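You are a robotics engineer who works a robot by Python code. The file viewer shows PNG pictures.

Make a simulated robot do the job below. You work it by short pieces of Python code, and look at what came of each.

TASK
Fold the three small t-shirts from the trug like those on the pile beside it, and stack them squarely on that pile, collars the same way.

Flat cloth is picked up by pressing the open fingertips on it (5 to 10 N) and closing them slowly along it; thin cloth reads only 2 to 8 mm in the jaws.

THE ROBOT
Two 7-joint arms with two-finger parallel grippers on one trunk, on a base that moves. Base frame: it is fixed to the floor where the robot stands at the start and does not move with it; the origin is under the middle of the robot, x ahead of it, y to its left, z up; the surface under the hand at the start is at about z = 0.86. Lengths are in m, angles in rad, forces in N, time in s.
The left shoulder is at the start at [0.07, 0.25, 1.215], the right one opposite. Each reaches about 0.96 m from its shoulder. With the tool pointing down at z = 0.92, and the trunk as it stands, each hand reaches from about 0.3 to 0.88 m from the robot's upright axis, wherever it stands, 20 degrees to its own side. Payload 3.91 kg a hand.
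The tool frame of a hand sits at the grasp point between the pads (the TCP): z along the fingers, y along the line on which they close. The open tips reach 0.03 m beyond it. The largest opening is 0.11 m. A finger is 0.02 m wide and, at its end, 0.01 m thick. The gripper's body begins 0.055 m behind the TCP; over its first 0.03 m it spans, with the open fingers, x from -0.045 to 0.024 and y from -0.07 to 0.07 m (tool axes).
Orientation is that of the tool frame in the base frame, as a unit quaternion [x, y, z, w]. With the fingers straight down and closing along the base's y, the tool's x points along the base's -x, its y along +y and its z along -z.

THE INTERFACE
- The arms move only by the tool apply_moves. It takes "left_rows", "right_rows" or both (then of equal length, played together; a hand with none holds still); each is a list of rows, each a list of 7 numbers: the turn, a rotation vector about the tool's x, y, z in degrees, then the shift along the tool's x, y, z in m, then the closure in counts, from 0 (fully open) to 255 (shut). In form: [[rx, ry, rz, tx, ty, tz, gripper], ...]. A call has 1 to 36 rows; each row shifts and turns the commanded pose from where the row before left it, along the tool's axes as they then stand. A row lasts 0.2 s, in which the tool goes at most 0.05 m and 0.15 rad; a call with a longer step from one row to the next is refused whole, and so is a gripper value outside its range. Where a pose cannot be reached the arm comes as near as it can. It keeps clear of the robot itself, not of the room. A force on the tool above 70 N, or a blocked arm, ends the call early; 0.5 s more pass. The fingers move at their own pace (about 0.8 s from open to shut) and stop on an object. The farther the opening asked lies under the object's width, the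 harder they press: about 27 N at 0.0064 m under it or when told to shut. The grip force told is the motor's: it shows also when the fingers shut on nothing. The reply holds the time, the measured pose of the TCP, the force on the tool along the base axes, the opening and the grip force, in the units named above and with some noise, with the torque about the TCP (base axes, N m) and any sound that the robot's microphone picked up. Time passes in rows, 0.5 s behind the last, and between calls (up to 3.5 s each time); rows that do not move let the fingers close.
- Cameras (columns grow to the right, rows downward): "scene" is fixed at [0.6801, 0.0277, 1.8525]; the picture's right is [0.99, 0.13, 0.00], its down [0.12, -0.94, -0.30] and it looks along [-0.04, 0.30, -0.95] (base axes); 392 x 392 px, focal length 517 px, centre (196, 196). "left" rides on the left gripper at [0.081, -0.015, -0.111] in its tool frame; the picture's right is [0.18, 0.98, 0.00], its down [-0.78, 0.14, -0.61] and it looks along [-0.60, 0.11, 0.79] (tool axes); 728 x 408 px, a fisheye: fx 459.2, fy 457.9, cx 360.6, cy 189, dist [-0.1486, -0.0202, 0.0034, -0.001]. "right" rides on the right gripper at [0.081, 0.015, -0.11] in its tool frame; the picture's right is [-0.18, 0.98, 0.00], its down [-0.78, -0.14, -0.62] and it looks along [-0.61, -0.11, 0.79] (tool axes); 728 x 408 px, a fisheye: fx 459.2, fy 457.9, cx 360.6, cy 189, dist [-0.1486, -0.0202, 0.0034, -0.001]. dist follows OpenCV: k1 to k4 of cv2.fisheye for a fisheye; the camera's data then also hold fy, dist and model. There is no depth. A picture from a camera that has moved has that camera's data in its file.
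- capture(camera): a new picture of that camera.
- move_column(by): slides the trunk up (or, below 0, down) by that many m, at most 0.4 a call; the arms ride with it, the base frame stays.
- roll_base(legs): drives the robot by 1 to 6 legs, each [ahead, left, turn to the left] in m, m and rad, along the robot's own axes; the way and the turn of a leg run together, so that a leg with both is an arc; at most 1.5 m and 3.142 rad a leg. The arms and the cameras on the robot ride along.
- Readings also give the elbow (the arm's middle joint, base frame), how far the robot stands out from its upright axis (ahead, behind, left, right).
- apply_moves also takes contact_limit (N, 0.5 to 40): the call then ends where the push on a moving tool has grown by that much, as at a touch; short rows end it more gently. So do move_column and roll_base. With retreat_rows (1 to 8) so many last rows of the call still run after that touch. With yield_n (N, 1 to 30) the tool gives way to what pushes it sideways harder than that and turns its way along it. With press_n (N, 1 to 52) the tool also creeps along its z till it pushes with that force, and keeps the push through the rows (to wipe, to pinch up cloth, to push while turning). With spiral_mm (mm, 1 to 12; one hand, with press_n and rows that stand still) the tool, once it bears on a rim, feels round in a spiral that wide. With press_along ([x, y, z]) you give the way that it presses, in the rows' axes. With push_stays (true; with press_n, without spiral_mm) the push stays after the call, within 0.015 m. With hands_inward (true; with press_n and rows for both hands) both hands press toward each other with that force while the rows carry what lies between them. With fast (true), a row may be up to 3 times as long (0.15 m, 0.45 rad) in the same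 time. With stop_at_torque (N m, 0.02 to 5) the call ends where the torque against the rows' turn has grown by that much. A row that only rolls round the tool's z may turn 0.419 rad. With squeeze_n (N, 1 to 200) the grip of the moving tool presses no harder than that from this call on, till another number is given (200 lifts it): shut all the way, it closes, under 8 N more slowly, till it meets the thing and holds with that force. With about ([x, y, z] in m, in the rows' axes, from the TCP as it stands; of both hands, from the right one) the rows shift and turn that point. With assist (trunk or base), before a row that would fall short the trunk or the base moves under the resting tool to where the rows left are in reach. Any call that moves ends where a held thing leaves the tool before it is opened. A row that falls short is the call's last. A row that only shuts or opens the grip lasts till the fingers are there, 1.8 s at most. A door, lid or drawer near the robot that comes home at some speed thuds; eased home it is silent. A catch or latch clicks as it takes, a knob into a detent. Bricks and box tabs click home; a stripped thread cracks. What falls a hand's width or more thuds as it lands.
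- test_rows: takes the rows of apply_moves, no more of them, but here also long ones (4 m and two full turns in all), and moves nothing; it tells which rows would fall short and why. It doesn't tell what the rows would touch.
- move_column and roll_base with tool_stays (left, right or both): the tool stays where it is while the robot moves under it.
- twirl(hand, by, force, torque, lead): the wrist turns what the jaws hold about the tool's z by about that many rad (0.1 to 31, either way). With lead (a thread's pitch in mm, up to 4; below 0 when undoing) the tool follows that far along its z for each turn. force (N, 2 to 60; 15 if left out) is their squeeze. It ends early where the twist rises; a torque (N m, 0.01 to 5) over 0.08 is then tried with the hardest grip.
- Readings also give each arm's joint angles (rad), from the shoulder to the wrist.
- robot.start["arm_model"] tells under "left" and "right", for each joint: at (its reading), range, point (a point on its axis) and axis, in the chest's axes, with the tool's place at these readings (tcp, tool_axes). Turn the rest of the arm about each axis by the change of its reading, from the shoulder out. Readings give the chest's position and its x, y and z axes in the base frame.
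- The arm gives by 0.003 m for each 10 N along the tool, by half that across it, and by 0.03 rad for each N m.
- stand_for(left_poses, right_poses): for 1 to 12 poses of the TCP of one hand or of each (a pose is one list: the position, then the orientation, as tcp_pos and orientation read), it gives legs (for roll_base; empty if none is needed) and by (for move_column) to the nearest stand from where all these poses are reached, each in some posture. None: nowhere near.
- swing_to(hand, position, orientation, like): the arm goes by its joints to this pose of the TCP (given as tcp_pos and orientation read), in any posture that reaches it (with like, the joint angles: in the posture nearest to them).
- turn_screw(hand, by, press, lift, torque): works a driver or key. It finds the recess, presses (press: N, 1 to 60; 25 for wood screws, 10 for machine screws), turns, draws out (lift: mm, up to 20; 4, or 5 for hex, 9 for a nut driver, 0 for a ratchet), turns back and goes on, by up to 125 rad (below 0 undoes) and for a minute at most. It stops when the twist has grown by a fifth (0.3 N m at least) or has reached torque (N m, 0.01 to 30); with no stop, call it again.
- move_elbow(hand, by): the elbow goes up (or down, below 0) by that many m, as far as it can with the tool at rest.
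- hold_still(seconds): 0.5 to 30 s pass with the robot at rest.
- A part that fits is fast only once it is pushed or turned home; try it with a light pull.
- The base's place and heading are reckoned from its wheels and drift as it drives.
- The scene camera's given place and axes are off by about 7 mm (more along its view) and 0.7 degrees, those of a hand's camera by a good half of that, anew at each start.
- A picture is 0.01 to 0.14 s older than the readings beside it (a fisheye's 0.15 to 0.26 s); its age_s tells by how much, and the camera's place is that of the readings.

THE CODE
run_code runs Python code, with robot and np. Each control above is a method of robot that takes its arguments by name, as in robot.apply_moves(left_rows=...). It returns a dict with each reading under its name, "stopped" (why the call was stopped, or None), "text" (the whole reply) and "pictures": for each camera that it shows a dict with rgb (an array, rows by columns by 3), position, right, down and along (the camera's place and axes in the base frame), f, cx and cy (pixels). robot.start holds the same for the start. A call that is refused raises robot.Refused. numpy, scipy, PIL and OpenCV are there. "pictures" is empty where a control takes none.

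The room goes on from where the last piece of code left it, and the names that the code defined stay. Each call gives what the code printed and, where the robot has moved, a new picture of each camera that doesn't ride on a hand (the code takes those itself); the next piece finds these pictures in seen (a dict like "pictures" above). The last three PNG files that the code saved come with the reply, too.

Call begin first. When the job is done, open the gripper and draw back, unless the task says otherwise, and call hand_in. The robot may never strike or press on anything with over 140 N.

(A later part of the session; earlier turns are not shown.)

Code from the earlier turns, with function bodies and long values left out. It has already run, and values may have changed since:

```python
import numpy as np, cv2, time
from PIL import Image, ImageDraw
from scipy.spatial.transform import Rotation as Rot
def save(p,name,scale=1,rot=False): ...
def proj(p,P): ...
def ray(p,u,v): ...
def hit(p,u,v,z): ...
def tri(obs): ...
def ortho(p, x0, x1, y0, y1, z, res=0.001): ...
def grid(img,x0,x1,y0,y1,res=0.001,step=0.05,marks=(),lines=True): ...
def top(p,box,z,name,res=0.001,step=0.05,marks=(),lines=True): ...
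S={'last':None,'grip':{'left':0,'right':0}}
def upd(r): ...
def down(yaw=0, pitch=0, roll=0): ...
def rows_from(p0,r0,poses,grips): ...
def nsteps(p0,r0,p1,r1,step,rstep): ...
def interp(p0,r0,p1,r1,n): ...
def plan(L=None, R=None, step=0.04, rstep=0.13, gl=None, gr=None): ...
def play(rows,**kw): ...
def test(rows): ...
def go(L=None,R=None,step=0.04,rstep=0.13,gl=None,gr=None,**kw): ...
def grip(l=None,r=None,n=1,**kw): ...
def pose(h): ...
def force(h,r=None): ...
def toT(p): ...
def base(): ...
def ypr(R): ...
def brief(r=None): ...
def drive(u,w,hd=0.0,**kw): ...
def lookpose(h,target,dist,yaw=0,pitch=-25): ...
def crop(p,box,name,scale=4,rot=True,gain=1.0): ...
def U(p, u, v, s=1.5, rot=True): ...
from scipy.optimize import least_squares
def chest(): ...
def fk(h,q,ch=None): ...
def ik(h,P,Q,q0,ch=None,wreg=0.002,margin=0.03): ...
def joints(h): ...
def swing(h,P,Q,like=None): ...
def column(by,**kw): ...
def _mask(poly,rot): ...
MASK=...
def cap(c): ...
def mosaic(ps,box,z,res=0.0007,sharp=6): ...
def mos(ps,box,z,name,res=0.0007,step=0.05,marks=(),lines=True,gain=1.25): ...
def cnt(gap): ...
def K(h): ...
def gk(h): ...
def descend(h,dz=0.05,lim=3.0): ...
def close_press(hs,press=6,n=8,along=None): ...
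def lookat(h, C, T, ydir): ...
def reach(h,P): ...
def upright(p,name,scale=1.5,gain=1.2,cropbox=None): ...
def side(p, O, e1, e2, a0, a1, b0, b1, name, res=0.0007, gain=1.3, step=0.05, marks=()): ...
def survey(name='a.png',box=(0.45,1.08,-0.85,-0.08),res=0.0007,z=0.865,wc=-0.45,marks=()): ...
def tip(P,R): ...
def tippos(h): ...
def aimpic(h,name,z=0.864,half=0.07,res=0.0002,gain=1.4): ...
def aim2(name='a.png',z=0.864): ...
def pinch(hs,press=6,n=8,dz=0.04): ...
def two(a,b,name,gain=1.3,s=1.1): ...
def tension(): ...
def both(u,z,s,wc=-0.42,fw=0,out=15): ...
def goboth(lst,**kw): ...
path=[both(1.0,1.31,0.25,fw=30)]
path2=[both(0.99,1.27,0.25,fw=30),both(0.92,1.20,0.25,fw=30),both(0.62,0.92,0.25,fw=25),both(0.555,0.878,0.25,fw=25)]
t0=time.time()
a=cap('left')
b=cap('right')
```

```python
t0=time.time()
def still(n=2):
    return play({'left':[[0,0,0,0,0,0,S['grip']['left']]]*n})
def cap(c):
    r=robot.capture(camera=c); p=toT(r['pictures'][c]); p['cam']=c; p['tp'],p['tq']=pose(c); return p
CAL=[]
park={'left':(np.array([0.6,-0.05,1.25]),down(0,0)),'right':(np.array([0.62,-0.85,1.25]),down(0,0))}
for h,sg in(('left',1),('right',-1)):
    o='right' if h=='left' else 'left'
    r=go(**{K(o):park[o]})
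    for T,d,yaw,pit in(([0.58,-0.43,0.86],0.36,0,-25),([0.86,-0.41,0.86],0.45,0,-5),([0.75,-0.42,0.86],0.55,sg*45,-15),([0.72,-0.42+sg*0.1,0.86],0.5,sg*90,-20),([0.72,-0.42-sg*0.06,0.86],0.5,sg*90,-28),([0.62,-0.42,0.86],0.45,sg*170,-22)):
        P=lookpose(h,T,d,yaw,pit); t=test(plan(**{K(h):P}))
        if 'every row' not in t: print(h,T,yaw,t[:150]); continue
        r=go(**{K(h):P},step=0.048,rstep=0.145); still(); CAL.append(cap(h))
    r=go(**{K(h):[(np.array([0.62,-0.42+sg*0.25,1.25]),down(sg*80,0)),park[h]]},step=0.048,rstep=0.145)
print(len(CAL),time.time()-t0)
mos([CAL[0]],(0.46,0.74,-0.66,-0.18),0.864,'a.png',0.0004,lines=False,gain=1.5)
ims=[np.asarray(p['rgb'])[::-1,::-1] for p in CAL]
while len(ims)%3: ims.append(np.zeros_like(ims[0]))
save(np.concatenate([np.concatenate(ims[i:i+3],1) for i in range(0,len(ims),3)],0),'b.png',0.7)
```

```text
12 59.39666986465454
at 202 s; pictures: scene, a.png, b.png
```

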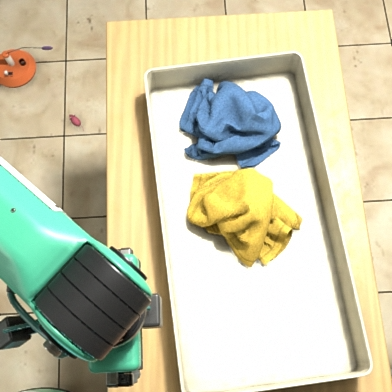

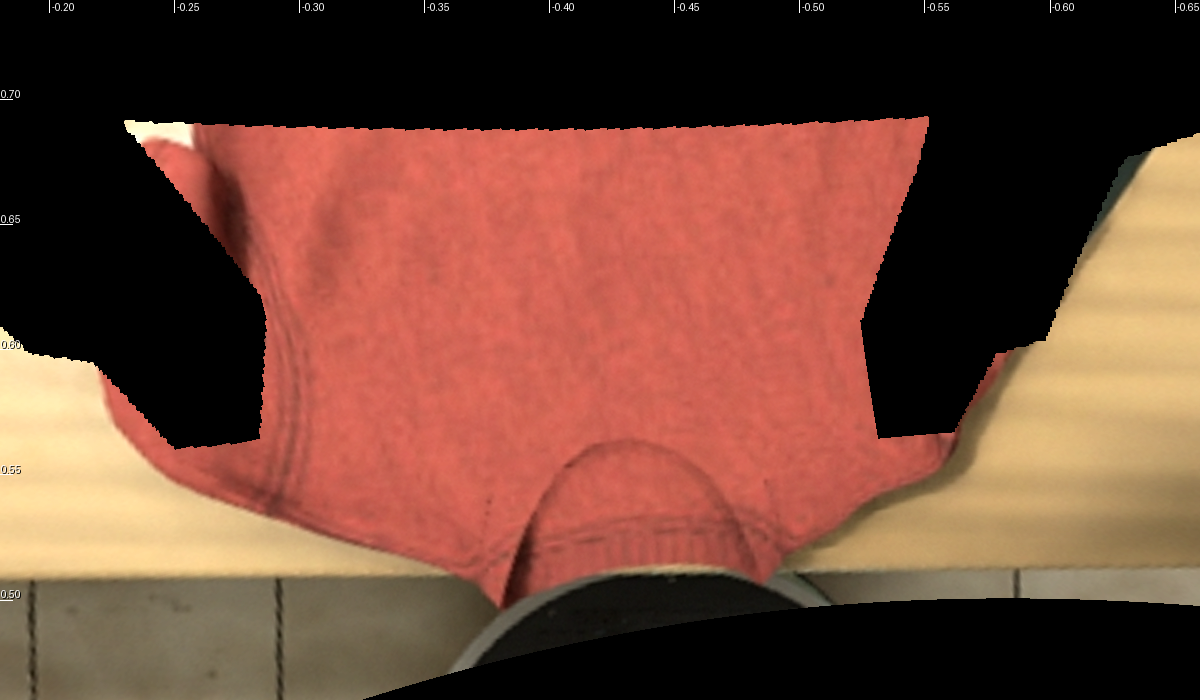

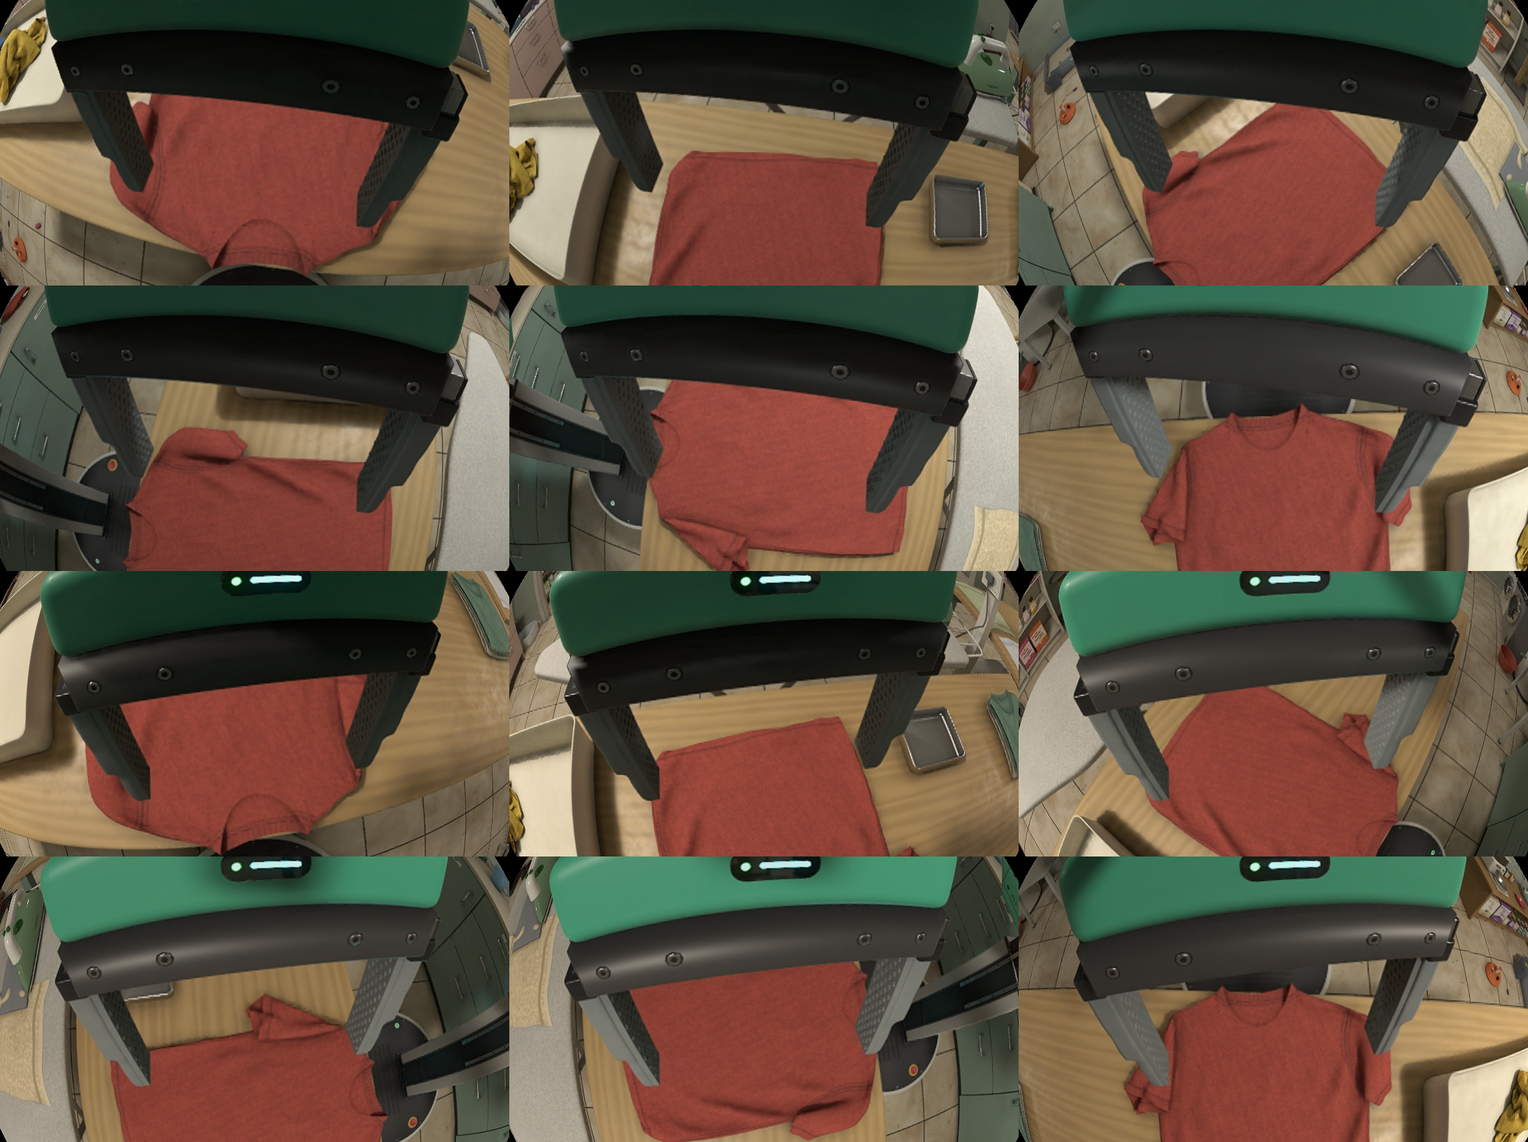

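```python
t0=time.time()
P=lookpose('right',[0.535,-0.43,0.862],0.22,-170,5); print(P[0]); print(test(plan(R=P)))
r=go(R=P,step=0.048,rstep=0.145); still(); a=cap('right'); save(np.clip(a['rgb']*1.4,0,255),'a.png',2,True)
P=lookpose('right',[0.535,-0.43,0.862],0.22,-90,-10); print(P[0]); print(test(plan(R=P)))
r=go(R=P,step=0.048,rstep=0.145); still(); b=cap('right'); save(np.clip(b['rgb']*1.4,0,255),'b.png',2,True)
```

```text
[ 0.56356437 -0.4231115   0.9436545 ]
every row is in reach
[ 0.5331763  -0.42280643  0.94846247]
every row is in reach
at 211 s; pictures: scene, a.png, b.png
```

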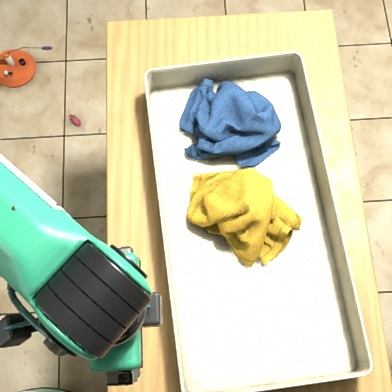

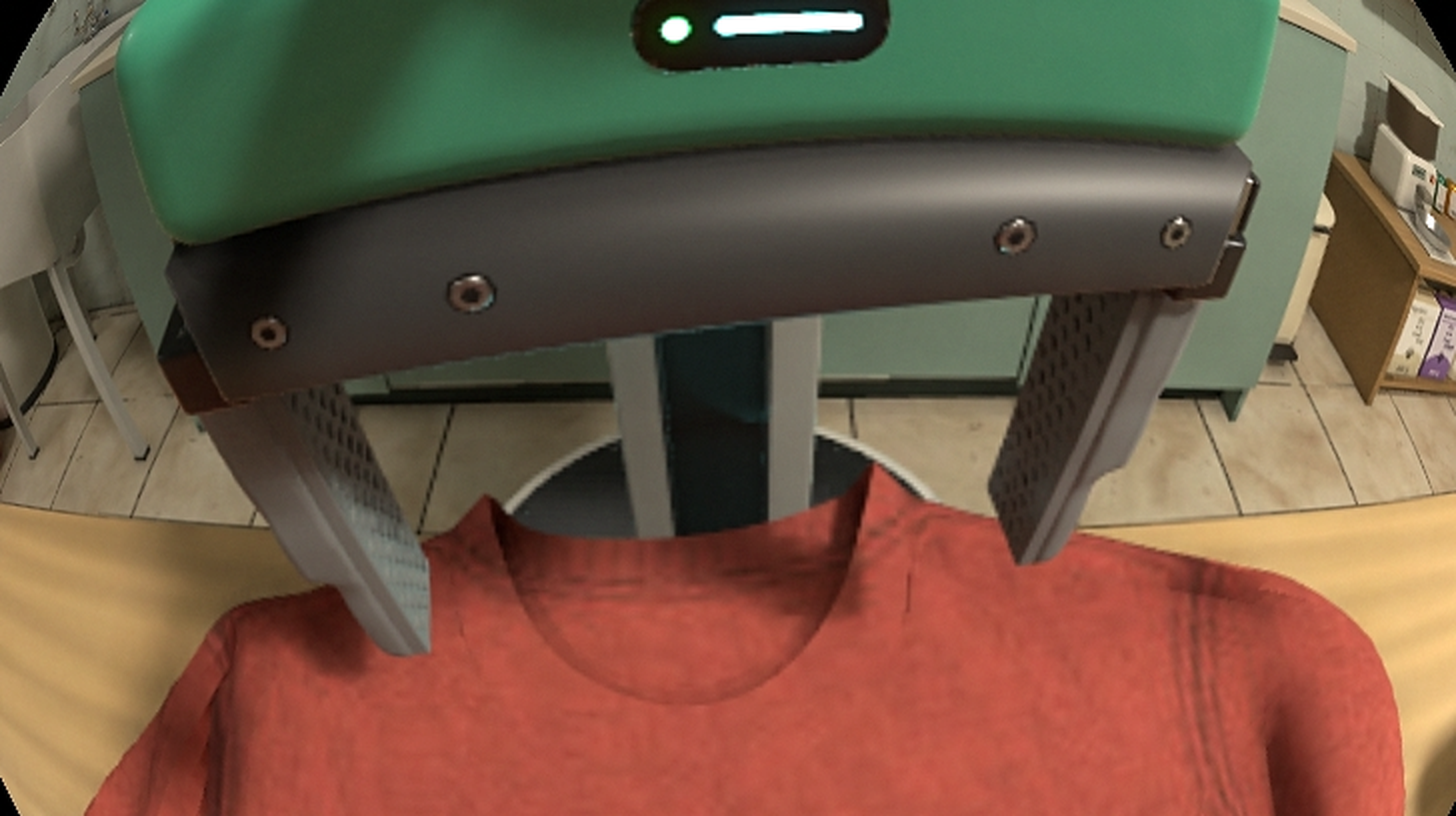

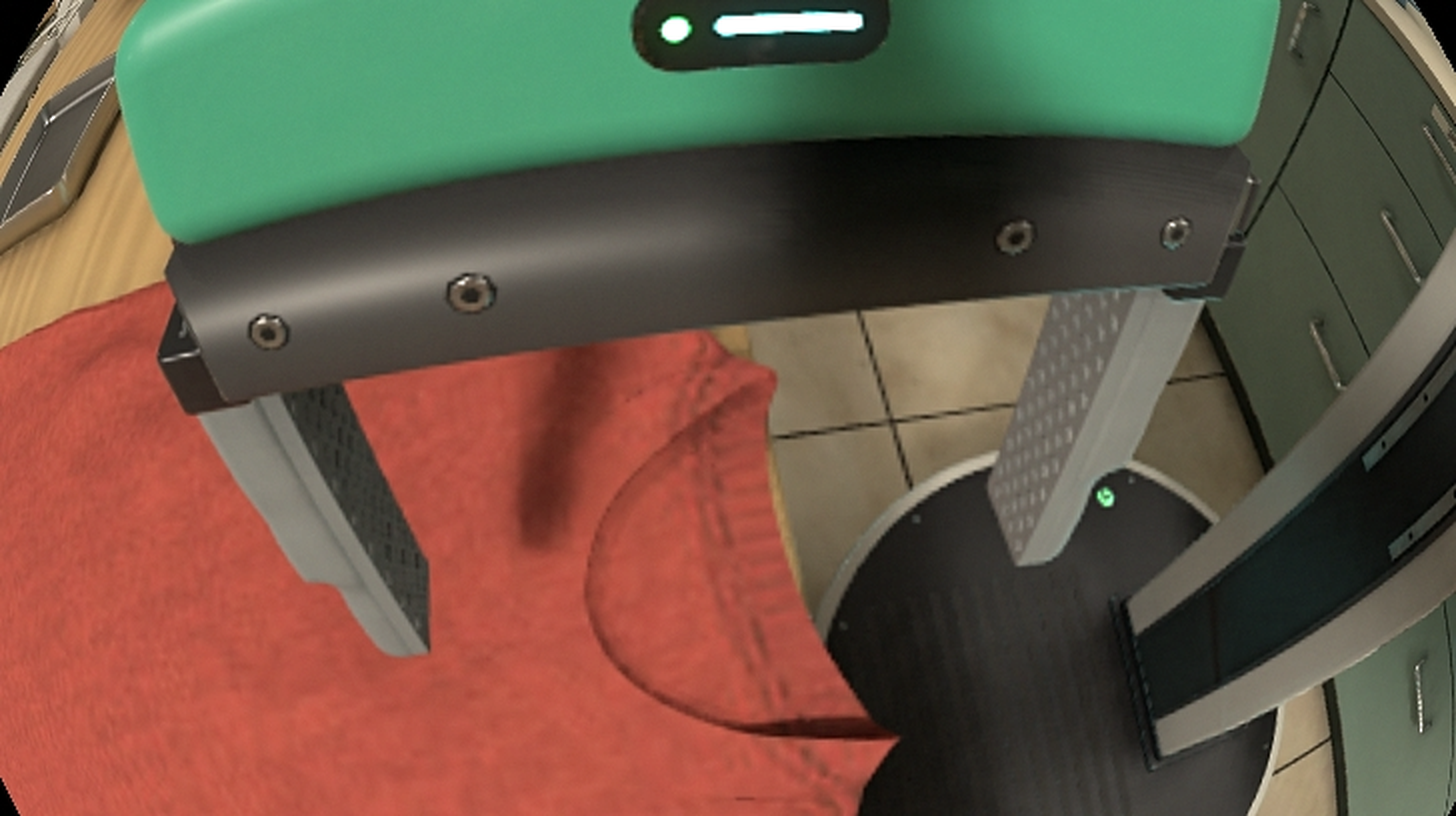

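```python
r=go(R=[(np.array([0.6,-0.55,1.15]),down(-60,0)),park['right']],step=0.048,rstep=0.145)
box=(0.47,1.0,-0.85,-0.15); res=0.001; ZC=0.864
def orth_m(p,box,z,res):
    x0,x1,y0,y1=box
    X,Y=np.meshgrid(np.arange(x1,x0,-res),np.arange(y1,y0,-res),indexing='ij'); P=np.stack([X,Y,np.full_like(X,z)],-1)
    uv=proj(p,P).astype(np.float32)
    im=cv2.remap(np.ascontiguousarray(np.asarray(p['rgb']).astype(np.uint8)),uv[...,0],uv[...,1],cv2.INTER_CUBIC)
    m=cv2.remap(MASK[p['cam']],uv[...,0],uv[...,1],cv2.INTER_NEAREST)
    return im,m
O=[]
for p in CAL:
    im,m=orth_m(p,box,ZC,res); f=im.astype(np.float32); g=np.log(f[...,0]+f[...,1]+5)
    red=((f[...,0]>1.7*f[...,1])&(m>0)).astype(np.uint8)
    hp=cv2.GaussianBlur(g,(0,0),1.0)-cv2.GaussianBlur(g,(0,0),5)
    O.append((hp,cv2.erode(red,np.ones((9,9),np.uint8))))
M=[]; H=25; SR=22
for i in range(12):
  for j in range(i+1,12):
    for r0 in range(60,470,40):
      for c0 in range(150,400,40):
        if not O[i][1][r0-H:r0+H+1,c0-H:c0+H+1].all() or not O[j][1][r0-H:r0+H+1,c0-H:c0+H+1].all(): continue
        T=O[i][0][r0-H:r0+H+1,c0-H:c0+H+1]; Wd=O[j][0][r0-H-SR:r0+H+SR+1,c0-H-SR:c0+H+SR+1]
        c=cv2.matchTemplate(Wd,T,cv2.TM_CCOEFF_NORMED); k=np.unravel_index(c.argmax(),c.shape)
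        if c.max()<0.35 or min(k)<1 or max(k)>2*SR-1: continue
        dy=(c[k[0]-1,k[1]]-c[k[0]+1,k[1]])/(2*(c[k[0]-1,k[1]]-2*c[k]+c[k[0]+1,k[1]])); dx=(c[k[0],k[1]-1]-c[k[0],k[1]+1])/(2*(c[k[0],k[1]-1]-2*c[k]+c[k[0],k[1]+1]))
        Pi=np.array([box[1]-r0*res,box[3]-c0*res,ZC]); Pj=Pi-np.array([k[0]+dy-SR,k[1]+dx-SR,0])*res
        M.append((i,j,Pi,Pj,c.max()))
print(len(M),np.mean([m[4] for m in M]),np.sqrt(np.mean([np.sum((m[2]-m[3])**2) for m in M])))
def corr(p,x):
    Rq=p['tq']; dR=Rq*Rot.from_rotvec(x[:3])*Rq.inv(); return np.asarray(p['position'])+Rq.apply(x[3:6]),dR
I=np.array([m[0] for m in M]); J=np.array([m[1] for m in M]); PI=np.array([m[2] for m in M]); PJ=np.array([m[3] for m in M])
C0=np.array([p['position'] for p in CAL])
def resid(x):
    cs=[corr(p,x[:6] if p['cam']=='left' else x[6:12]) for p in CAL]
    C=np.array([c[0] for c in cs]); Rm=np.array([c[1].as_matrix() for c in cs])
    def h(I,P):
        d=np.einsum('nij,nj->ni',Rm[I],P-C0[I]); t=(ZC+x[12]-C[I][:,2])/d[:,2]; return (C[I]+t[:,None]*d)[:,:2]
    return np.concatenate([(h(I,PI)-h(J,PJ)).ravel()/0.002,3*x[:3]/0.007,3*x[3:6]/0.004,3*x[6:9]/0.007,3*x[9:12]/0.004,[3*x[12]/0.001]])
s=least_squares(resid,np.zeros(13),loss='soft_l1')
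print(np.round(np.degrees(s.x[:3]),2),np.round(s.x[3:6],4),np.round(np.degrees(s.x[6:9]),2),np.round(s.x[9:12],4),s.x[12])
e=s.fun[:2*len(M)].reshape(-1,2)*0.002; print(np.percentile(np.linalg.norm(e,axis=1),[50,80,95]))
for i in range(12): print(i,np.sum((I==i)|(J==i)),np.round(np.median(np.concatenate([e[I==i],-e[J==i]]),0),4))
```

```text
697 0.9040973 0.006732994936301335
[-0.59  0.16  0.31] [-0.0011 -0.0067  0.0029] [ 0.16 -1.01 -0.35] [ 0.0059 -0.0014 -0.0038] -0.0026704790553643736
[0.00126026 0.00201554 0.00252824]
0 58 [ 0.0009 -0.0002]
1 69 [-0.0002  0.0003]
2 190 [ 0.0001 -0.0004]
3 120 [0.0006 0.001 ]
4 157 [-0.0013  0.0001]
5 127 [ 0.001  -0.0002]
6 53 [-0.0017 -0.001 ]
7 64 [0.0003 0.0007]
8 181 [-0.0011 -0.0002]
9 102 [0.0009 0.0006]
10 154 [0.0007 0.    ]
11 119 [-0.0018  0.    ]
at 214 s; pictures: scene
```

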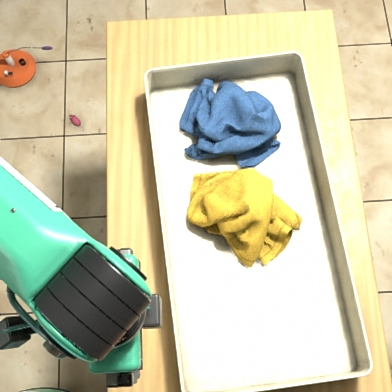

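```python
XC={'left':s.x[:6].copy(),'right':s.x[6:12].copy()}; print(XC)
def fixcam(p):
    if p.get('fixed') or p['cam'] not in XC: return p
    c,dR=corr(p,XC[p['cam']]); q=dict(p); q['position']=c
    for k in('right','down','along'): q[k]=dR.apply(p[k])
    q['fixed']=True; return q
def cap(c):
    r=robot.capture(camera=c); p=toT(r['pictures'][c]); p['cam']=c
    if c!='scene': p['tp'],p['tq']=pose(c)
    return fixcam(p)
out=[]
for p in (CAL[1],CAL[7]):
    im=Image.fromarray(np.ascontiguousarray(np.clip(np.asarray(p['rgb'])[::-1,::-1]*1.5,0,255).astype(np.uint8))).resize((728*3,408*3),Image.LANCZOS); d=ImageDraw.Draw(im)
    for q,col in((p,(255,0,0)),(fixcam(p),(0,255,255))):
        for sx in(1,-1):
            for sy in(1,-1):
                u,v=proj(q,p['tp']+p['tq'].apply([0.01*sx,0.055*sy,0.03])); u=(727-u+.5)*3; v=(407-v+.5)*3; d.ellipse([u-3,v-3,u+3,v+3],outline=col)
    out.append(np.asarray(im.crop((450,600,1750,1050))))
save(np.concatenate(out,0),'b.png')
m=mos([fixcam(p) for p in CAL],(0.45,1.02,-0.75,-0.1),0.862,'a.png',0.0006)
```

```text
{'left': array([-0.01028467,  0.00286802,  0.00548485, -0.00110698, -0.00669228,
        0.00290143]), 'right': array([ 0.00275076, -0.01764565, -0.00610745,  0.00588934, -0.00137152,
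       -0.00379067])}
at 214 s; pictures: b.png, a.png
```

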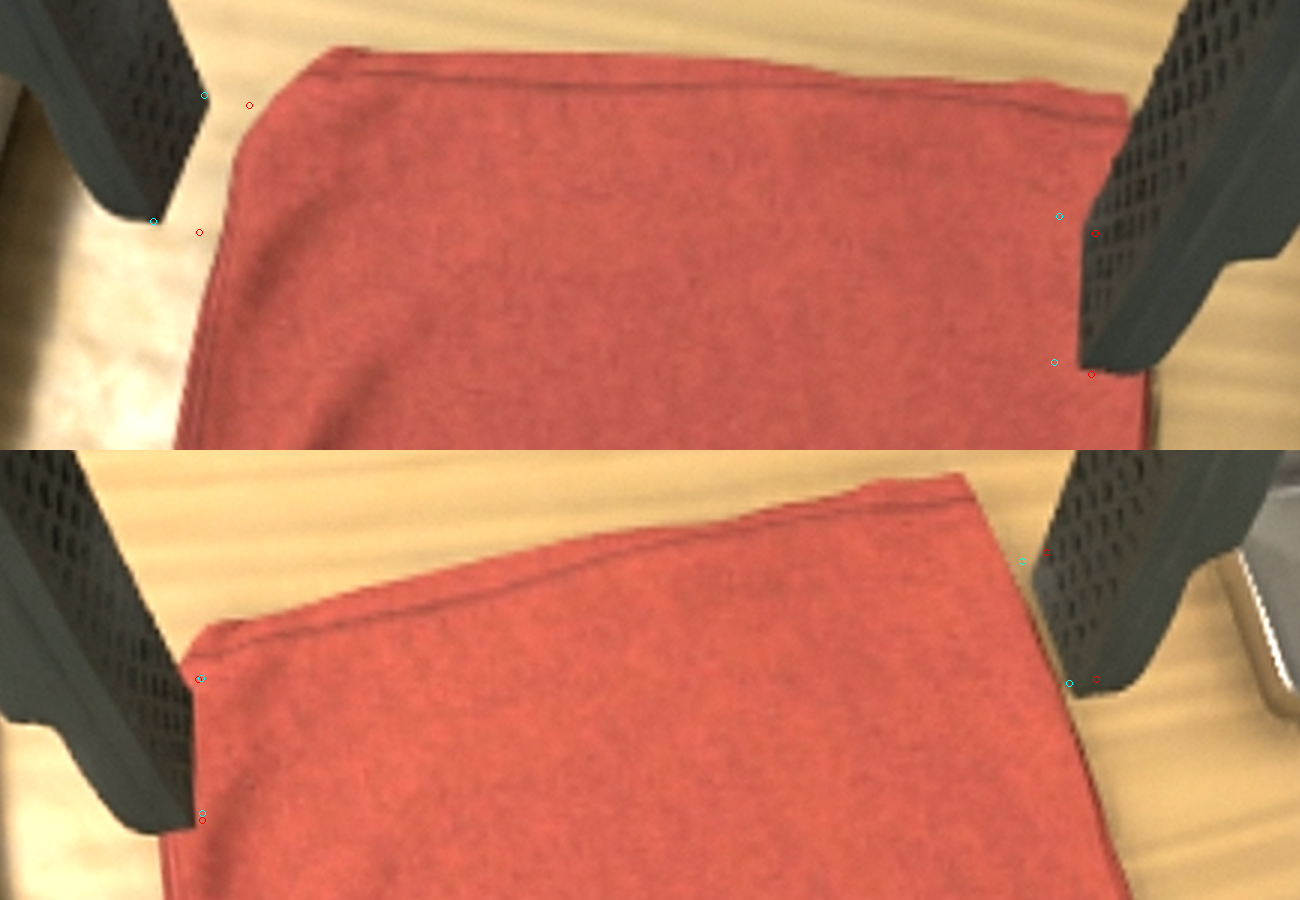

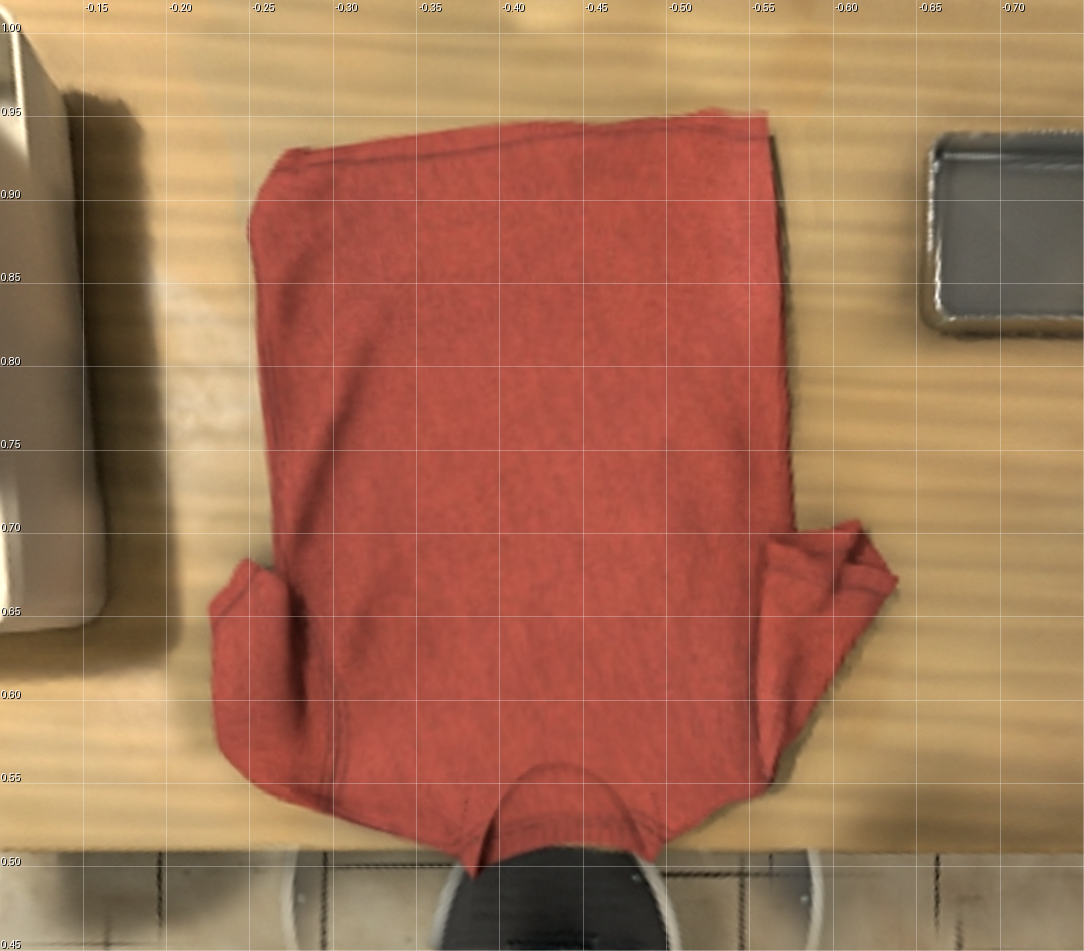

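```python
def chain(L,R,step=0.04):
    # test a long path coarsely
    rows=plan(L=L,R=R,step=0.12,rstep=0.4); 
    return robot.test_rows(**{h+'_rows':rows[h][:36] for h in rows})['text']
Rn=down(0,0); Rf=down(0,15)
def nf(un,uf,w,z,rl=0):
    return tip([un,w,z],down(0,0,rl)),tip([uf,w,z],down(0,15,rl))
app=[(tip([0.58,-0.35,1.1],Rn),tip([0.8,-0.72,1.15],Rf)),(tip([0.563,-0.556,0.9],Rn),tip([0.932,-0.555,0.9],Rf))]
pth=[nf(0.57,0.94,-0.52,1.1),nf(0.58,0.95,-0.55,1.31),nf(0.58,0.95,-0.70,1.31),nf(0.58,0.95,-0.60,1.17),nf(0.58,0.95,-0.27,0.88)]
print(chain([a for a,b in app+pth],[b for a,b in app+pth]))
```

```text
right hand would fall short: row 18 (row 18: joint 2 at its end (1 is at the shoulder); short by 0.108 m and 0.0 rad; no clear posture reaches the last pose from here; it does with the base 0.071 m ahead and 0.071 to the left and the trunk moved by -0.15; with assist the robot looks for a place from which the rows are in reach)
at 214 s; pictures: scene
```

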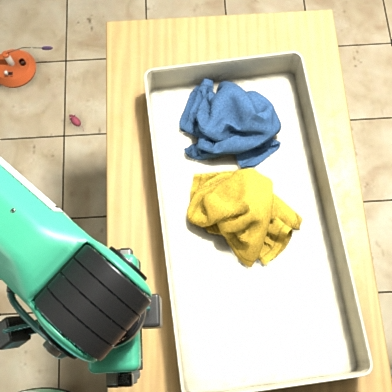

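```python
qn=np.array([1.6,0.5,-2.0,1.7,-1.5,1.1,-2.0])
def chk(h,P,bu,bw,cz):
    ch=(np.array([bu+0.007,bw,cz]),np.eye(3)); q,e=ik(h,P[0],P[1],qn,ch); return round(float(e),3),np.round(q,1)
for bu,bw,cz in((0.153,-0.447,1.33),(0.153,-0.447,1.22),(0.18,-0.40,1.22),(0.18,-0.40,1.3)):
    print(bu,bw,cz)
    for h,P in(('right',tip([0.95,-0.27,0.88],down(0,25,20))),('right',tip([0.95,-0.27,0.88],down(0,15,0))),('right',tip([0.95,-0.68,1.31],down(0,25,0))),('left',tip([0.58,-0.68,1.31],down(0,0,-20))),('left',tip([0.62,-0.68,0.865],down(0,0,0))),('left',tip([0.62,-0.68,0.865],down(0,0,-15))),('left',tip([0.57,-0.27,0.88],down(0,0,20)))):
        print('  ',h,np.round(P[0],2),ypr(P[1]),*chk(h,P,bu,bw,cz))
```

```text
0.153 -0.447 1.33
   right [ 0.94 -0.28  0.91] [ 0. 25. 20.] 0.004 [ 1.2 -0.4 -1.7  0.2 -1.6  0.7 -2.6]
   right [ 0.94 -0.27  0.91] [ 0. 15.  0.] 0.055 [ 1.2 -0.4 -1.6  0.3 -2.   1.  -2.3]
   right [ 0.94 -0.68  1.34] [ 0. 25.  0.] 0.0 [ 2.   0.5 -1.9  1.2 -1.5  1.3 -2.5]
   left [ 0.58 -0.67  1.34] [  0.  -0. -20.] 0.0 [ 2.  -0.  -1.5  1.6 -1.1  1.2 -1.5]
   left [ 0.62 -0.68  0.9 ] [ 0. -0.  0.] 0.0 [ 1.4 -0.3 -2.   1.1 -1.6  1.1 -1.6]
   left [ 0.62 -0.67  0.89] [  0.  -0. -15.] 0.0 [ 1.3 -0.2 -2.   1.3 -1.7  0.9 -1.6]
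   left [ 0.57 -0.28  0.91] [ 0. -0. 20.] 0.0 [ 1.5  0.4 -2.2  2.  -1.9  1.3 -1.5]
0.153 -0.447 1.22
   right [ 0.94 -0.28  0.91] [ 0. 25. 20.] 0.0 [ 1.4 -0.2 -1.9  0.6 -1.5  0.8 -2.3]
   right [ 0.94 -0.27  0.91] [ 0. 15.  0.] 0.034 [ 1.4 -0.4 -1.6  0.4 -1.9  1.2 -2.3]
   right [ 0.94 -0.68  1.34] [ 0. 25.  0.] 0.0 [ 2.1  0.4 -1.8  1.  -1.4  1.5 -2.6]
   left [ 0.58 -0.67  1.34] [  0.  -0. -20.] 0.0 [ 2.2 -0.1 -1.4  1.4 -1.   1.4 -1.6]
   left [ 0.62 -0.68  0.9 ] [ 0. -0.  0.] 0.0 [ 1.6 -0.3 -1.9  1.3 -1.5  1.2 -1.6]
   left [ 0.62 -0.67  0.89] [  0.  -0. -15.] 0.0 [ 1.5 -0.1 -1.9  1.5 -1.6  1.  -1.5]
   left [ 0.57 -0.28  0.91] [ 0. -0. 20.] 0.0 [ 1.7  0.5 -2.2  2.2 -1.7  1.4 -1.5]
0.18 -0.4 1.22
   right [ 0.94 -0.28  0.91] [ 0. 25. 20.] 0.0 [ 1.5 -0.  -1.9  1.  -1.7  0.7 -2.1]
   right [ 0.94 -0.27  0.91] [ 0. 15.  0.] 0.0 [ 1.5 -0.3 -2.   0.5 -1.5  1.1 -2.3]
   right [ 0.94 -0.68  1.34] [ 0. 25.  0.] 0.0 [ 2.1  0.6 -1.8  1.1 -1.4  1.5 -2.6]
   left [ 0.58 -0.67  1.34] [  0.  -0. -20.] 0.0 [ 2.2 -0.2 -1.4  1.3 -1.   1.4 -1.6]
   left [ 0.62 -0.68  0.9 ] [ 0. -0.  0.] 0.0 [ 1.4 -0.4 -1.7  1.2 -1.7  1.4 -1.5]
   left [ 0.62 -0.67  0.89] [  0.  -0. -15.] 0.0 [ 1.5 -0.3 -1.9  1.4 -1.6  1.  -1.5]
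   left [ 0.57 -0.28  0.91] [ 0. -0. 20.] 0.0 [ 1.7  0.4 -2.1  2.2 -1.7  1.4 -1.3]
0.18 -0.4 1.3
   right [ 0.94 -0.28  0.91] [ 0. 25. 20.] 0.0 [ 1.4 -0.1 -2.   0.8 -1.7  0.6 -2.2]
   right [ 0.94 -0.27  0.91] [ 0. 15.  0.] 0.005 [ 1.3 -0.4 -1.6  0.3 -1.9  1.1 -2.4]
   right [ 0.94 -0.68  1.34] [ 0. 25.  0.] 0.0 [ 2.1  0.6 -1.8  1.3 -1.5  1.4 -2.5]
   left [ 0.58 -0.67  1.34] [  0.  -0. -20.] 0.0 [ 2.1 -0.2 -1.5  1.5 -1.1  1.3 -1.5]
   left [ 0.62 -0.68  0.9 ] [ 0. -0.  0.] 0.0 [ 1.1 -0.4 -1.7  1.1 -2.   1.5 -1.6]
   left [ 0.62 -0.67  0.89] [  0.  -0. -15.] 0.0 [ 1.4 -0.3 -2.   1.3 -1.7  0.9 -1.5]
   left [ 0.57 -0.28  0.91] [ 0. -0. 20.] 0.0 [ 1.6  0.3 -2.2  2.1 -1.8  1.4 -1.3]
at 214 s; pictures: none, as the robot has not moved
```

```python
t0=time.time()
r=column(-0.09); r=drive(0.175,-0.42); brief()
def nf(un,uf,w,z,rl=0,pf=20):
    return tip([un,w,z],down(0,0,rl)),tip([uf,w,z],down(0,pf,rl))
app=[(tip([0.58,-0.35,1.1],Rn),tip([0.8,-0.72,1.15],Rf)),(tip([0.563,-0.556,0.9],Rn),tip([0.932,-0.555,0.9],Rf))]
pth=[nf(0.57,0.94,-0.52,1.1),nf(0.58,0.95,-0.55,1.31,-10),nf(0.58,0.95,-0.68,1.31,-15),nf(0.58,0.95,-0.60,1.17,-5),nf(0.58,0.95,-0.275,0.88,10)]
t=chain([a for a,b in app+pth],[b for a,b in app+pth]); print(t)
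if 'every row' in t:
    r=goboth(app,gl=cnt(0.04),gr=cnt(0.04)); still(); brief(); aim2(z=0.862)
```

```text
t=217.5 stopped=None base=[ 0.18  -0.423  0.005] chest z=1.242
 l p=[ 0.6151 -0.0172  1.1599] ypr=[0.6 0.3 0.2] F=[-0.7  0.3  0. ] gap=0.1100 gf=0.1 j=[ 2.29  1.35 -2.05  2.13 -1.33  1.69 -2.38]
 r p=[ 0.6483 -0.8163  1.1611] ypr=[ 0.8 -0.   0. ] F=[ 0.4 -0.6  0.3] gap=0.1099 gf=0.0 j=[ 2.33  1.28 -2.13  2.05 -1.31  1.63 -2.43]
every row is in reach
t=223.5 stopped=None base=[ 0.18  -0.423  0.003] chest z=1.240
 l p=[ 0.5665 -0.5548  0.9296] ypr=[0.3 0.1 0.1] F=[-0.5 -1.  -0.4] gap=0.0403 gf=0.2 j=[ 1.78 -0.15 -2.06  1.8  -1.48  1.03 -1.27]
 r p=[ 0.9249 -0.5544  0.929 ] ypr=[-0.1 15.   0. ] F=[-0.1  0.1  0.3] gap=0.0399 gf=0.0 j=[ 1.68  0.35 -2.11  1.27 -1.54  0.96 -2.18]
at 224 s; pictures: scene, a.png
```

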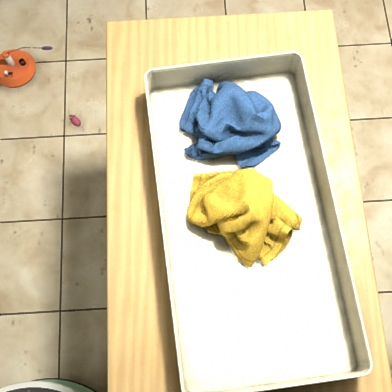

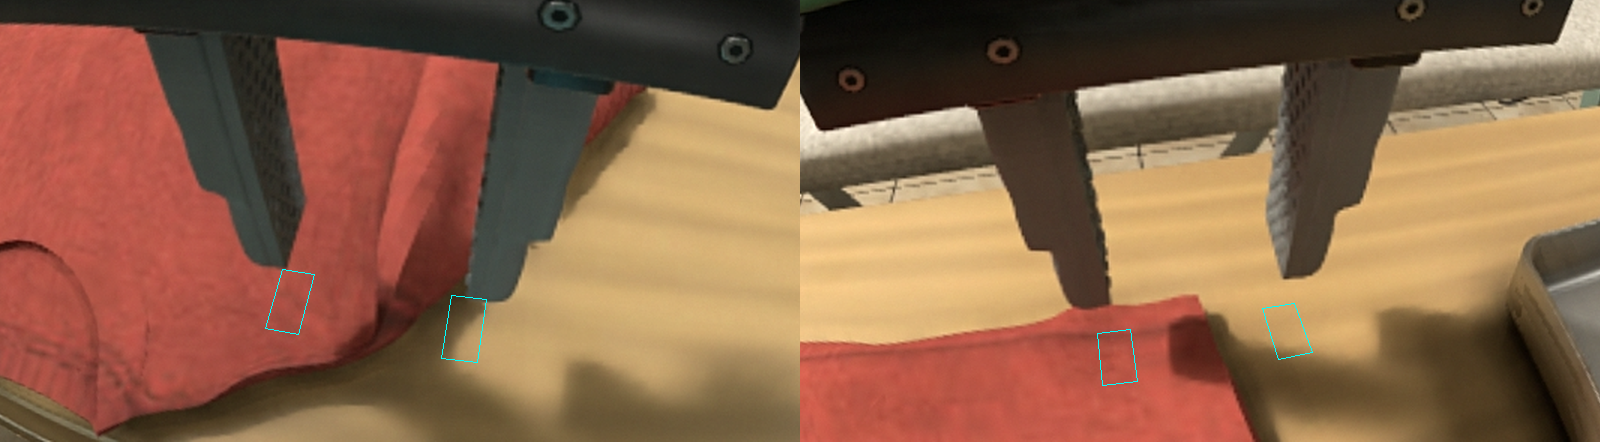

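```python
t0=time.time()
r=goboth([(tip([0.568,-0.555,0.885],Rn),tip([0.934,-0.554,0.885],Rf))])
r=pinch(['left','right'],press=6,n=6,dz=0.04); brief()
def lift(hs,dz=0.05,d=(0,0),**kw):
    return go(**{K(h):(pose(h)[0]+[d[0],d[1],dz],pose(h)[1]) for h in hs},**kw)
r=lift(['left','right'],0.05,(0,0.01),step=0.02); brief()
aim2(); print(time.time()-t0)
```

```text
touch [array([ 0.5663, -0.5559,  0.8652]), array([ 0.935 , -0.5529,  0.8659])] True
t=229.9 stopped=None base=[ 0.18  -0.423  0.003] chest z=1.240
 l p=[ 0.5678 -0.5553  0.8919] ypr=[-0.4  0.3 -0. ] F=[0.4 0.4 6.9] gap=0.0034 gf=25.5 j=[ 1.71 -0.17 -2.11  1.76 -1.54  1.   -1.26]
 r p=[ 0.9274 -0.5531  0.8928] ypr=[ 0.1 15.2  0.1] F=[0.4 0.1 6.3] gap=0.0027 gf=27.1 j=[ 1.61  0.33 -2.12  1.22 -1.57  0.92 -2.19]
t=231.1 stopped=None base=[ 0.18  -0.423  0.003] chest z=1.241
 l p=[ 0.5691 -0.5451  0.9408] ypr=[-0.4  0.2 -0. ] F=[-0.1  0.3  0.1] gap=0.0034 gf=24.7 j=[ 1.79 -0.11 -2.04  1.83 -1.48  1.04 -1.28]
 r p=[ 0.926  -0.5454  0.9409] ypr=[ 0.2 15.1 -0. ] F=[-0.3  0.4 -0.1] gap=0.0027 gf=26.8 j=[ 1.68  0.34 -2.09  1.26 -1.54  0.99 -2.18]
40.38745331764221
at 232 s; pictures: scene, a.png
```

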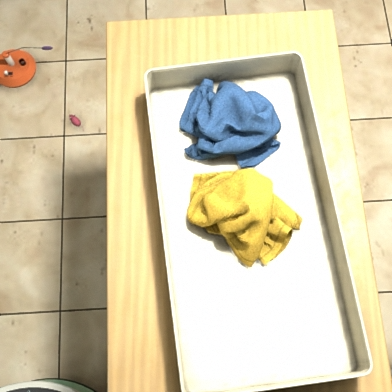

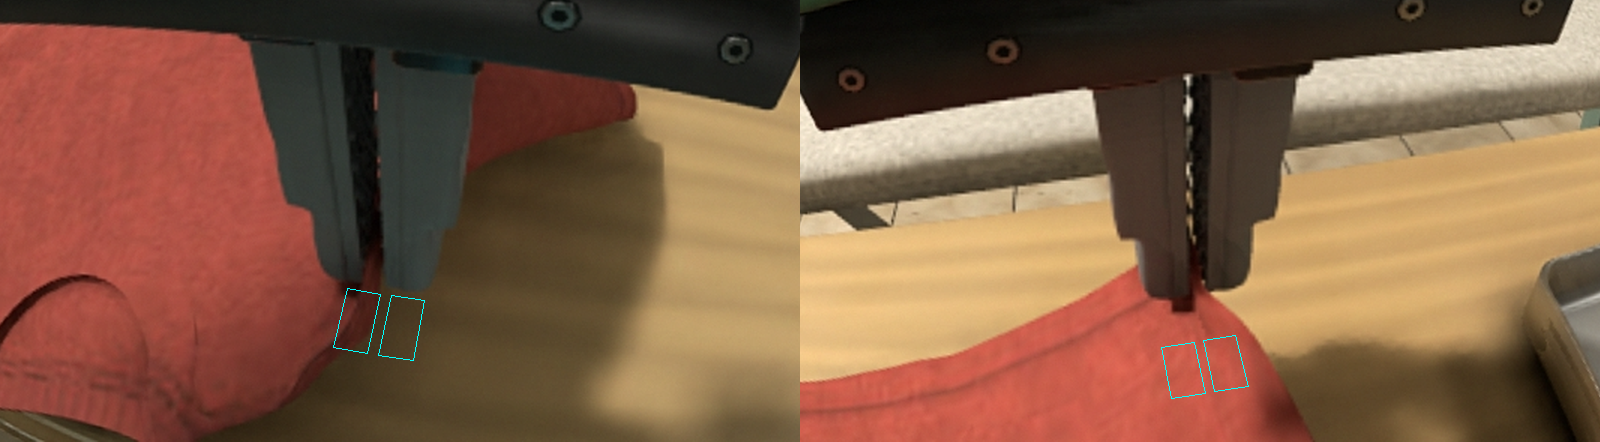

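```python
t0=time.time()
pth=[nf(0.575,0.941,-0.48,1.06),nf(0.585,0.952,-0.50,1.31,-5),nf(0.585,0.952,-0.68,1.31,-15)]
r=goboth(pth,step=0.035); brief()
a=cap('left'); b=cap('right'); two(a,b,'b.png')
pth=[nf(0.585,0.952,-0.68,1.29,-15),nf(0.585,0.952,-0.60,1.18,-10),nf(0.585,0.952,-0.32,0.91,0),nf(0.585,0.952,-0.275,0.875,0)]
r=goboth(pth,step=0.03); brief()
a=cap('left'); b=cap('right'); two(a,b,'c.png'); print(time.time()-t0)
```

```text
t=236.3 stopped=None base=[ 0.18  -0.423  0.003] chest z=1.240
 l p=[ 0.5862 -0.6741  1.3385] ypr=[  0.2  -0.4 -15. ] F=[ 0.2  0.3 -1.5] gap=0.0035 gf=25.0 j=[ 2.22 -0.17 -1.51  1.34 -0.92  1.4  -1.58]
 r p=[ 0.942  -0.6725  1.3362] ypr=[ -0.1  20.  -14.7] F=[-0.5  0.6 -1. ] gap=0.0022 gf=27.1 j=[ 2.19  0.41 -2.    1.08 -1.42  1.56 -2.53]
t=243.2 stopped=None base=[ 0.18  -0.423  0.003] chest z=1.249
 l p=[ 0.5852 -0.2742  0.9033] ypr=[-0.1 -0.  -0.2] F=[-0.7 -0.1  0.4] gap=0.0035 gf=24.8 j=[ 1.72  0.6  -2.23  2.21 -1.83  1.04 -1.5 ]
 r p=[ 0.9417 -0.2743  0.9036] ypr=[ 0.3 19.9 -0.3] F=[ 0.2 -0.3  0.3] gap=0.0022 gf=26.9 j=[ 1.44 -0.33 -2.02  0.52 -1.56  1.04 -2.2 ]
73.10211443901062
at 243 s; pictures: scene, b.png, c.png
```

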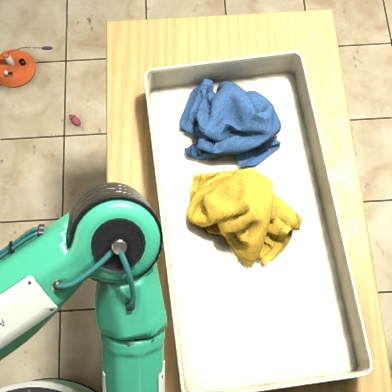

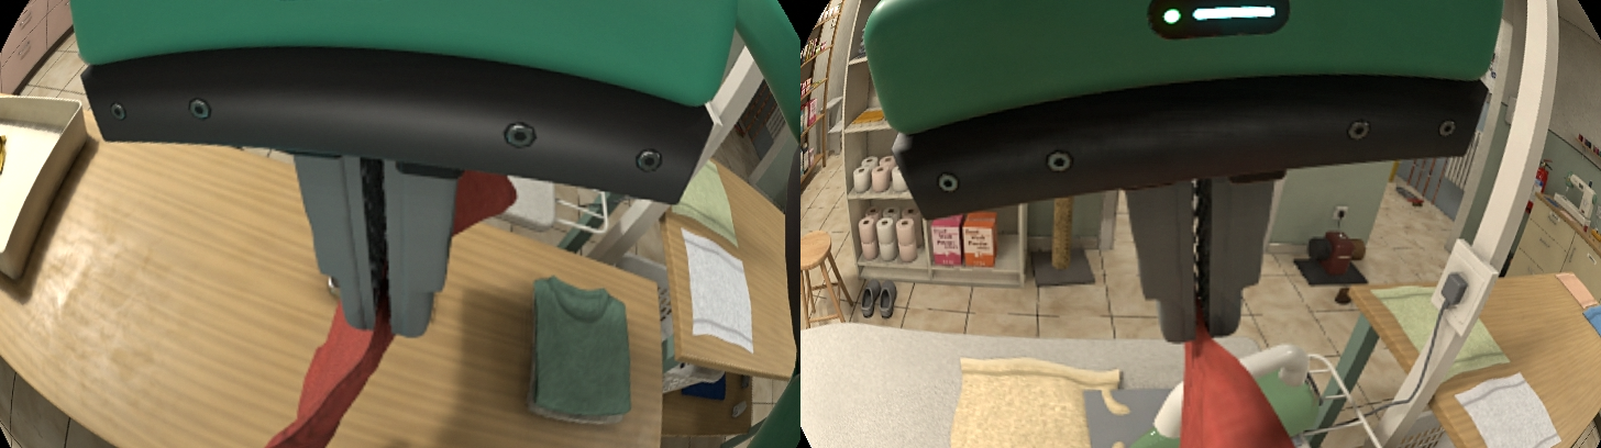

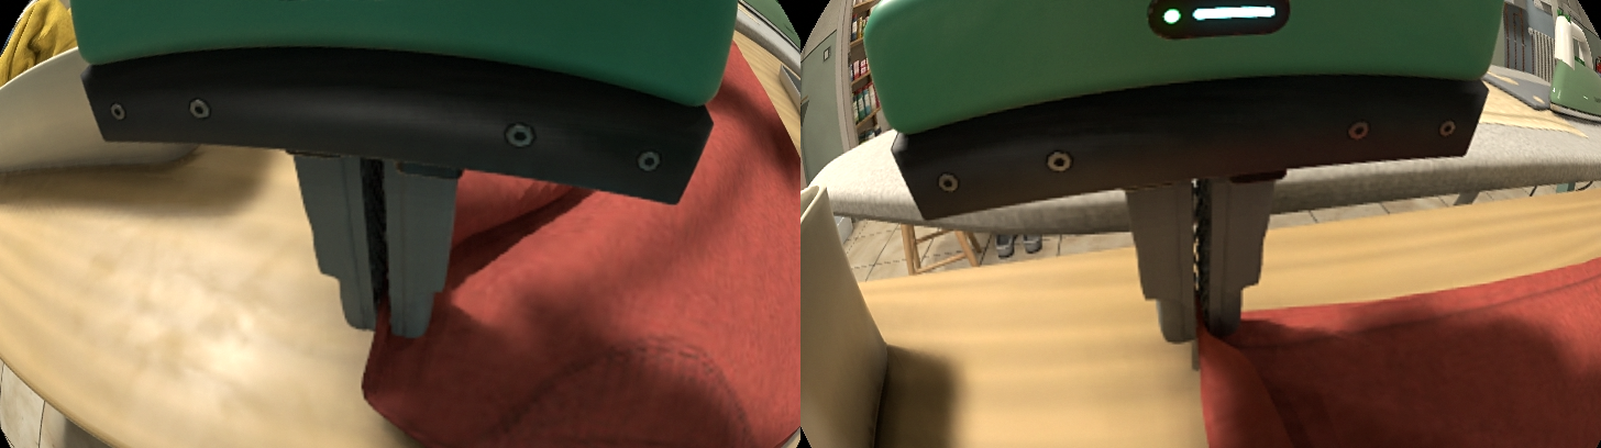

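```python
t0=time.time()
r=grip(l=cnt(0.03),r=cnt(0.03))
r=goboth([nf(0.585,0.945,-0.265,0.94,0),(tip([0.6,-0.27,1.1],down(0,0)),tip([0.85,-0.5,1.12],down(0,10)))])
def survey(name='a.png',box=(0.47,1.05,-0.80,-0.12),res=0.0006,z=0.863,wc=-0.43,marks=()):
    r=go(L=(np.array([0.64,wc+0.125,1.28]),down(0,-28)),R=(np.array([0.64,wc-0.125,1.28]),down(0,-28)),gl=0,gr=0,step=0.048,rstep=0.145); still(1)
    a=cap('left'); b=cap('right')
    r=go(L=(np.array([0.78,wc+0.125,1.26]),down(0,-18)),R=(np.array([0.78,wc-0.125,1.26]),down(0,-18)),step=0.048,rstep=0.145); still(1)
    c=cap('left'); d=cap('right')
    S['sv']=[a,b,c,d]
    return mos([a,b,c,d],box,z,name,res,marks=marks,gain=1.35)
m=survey(); print(time.time()-t0)
```

```text
27.980793952941895
at 253 s; pictures: scene, a.png
```

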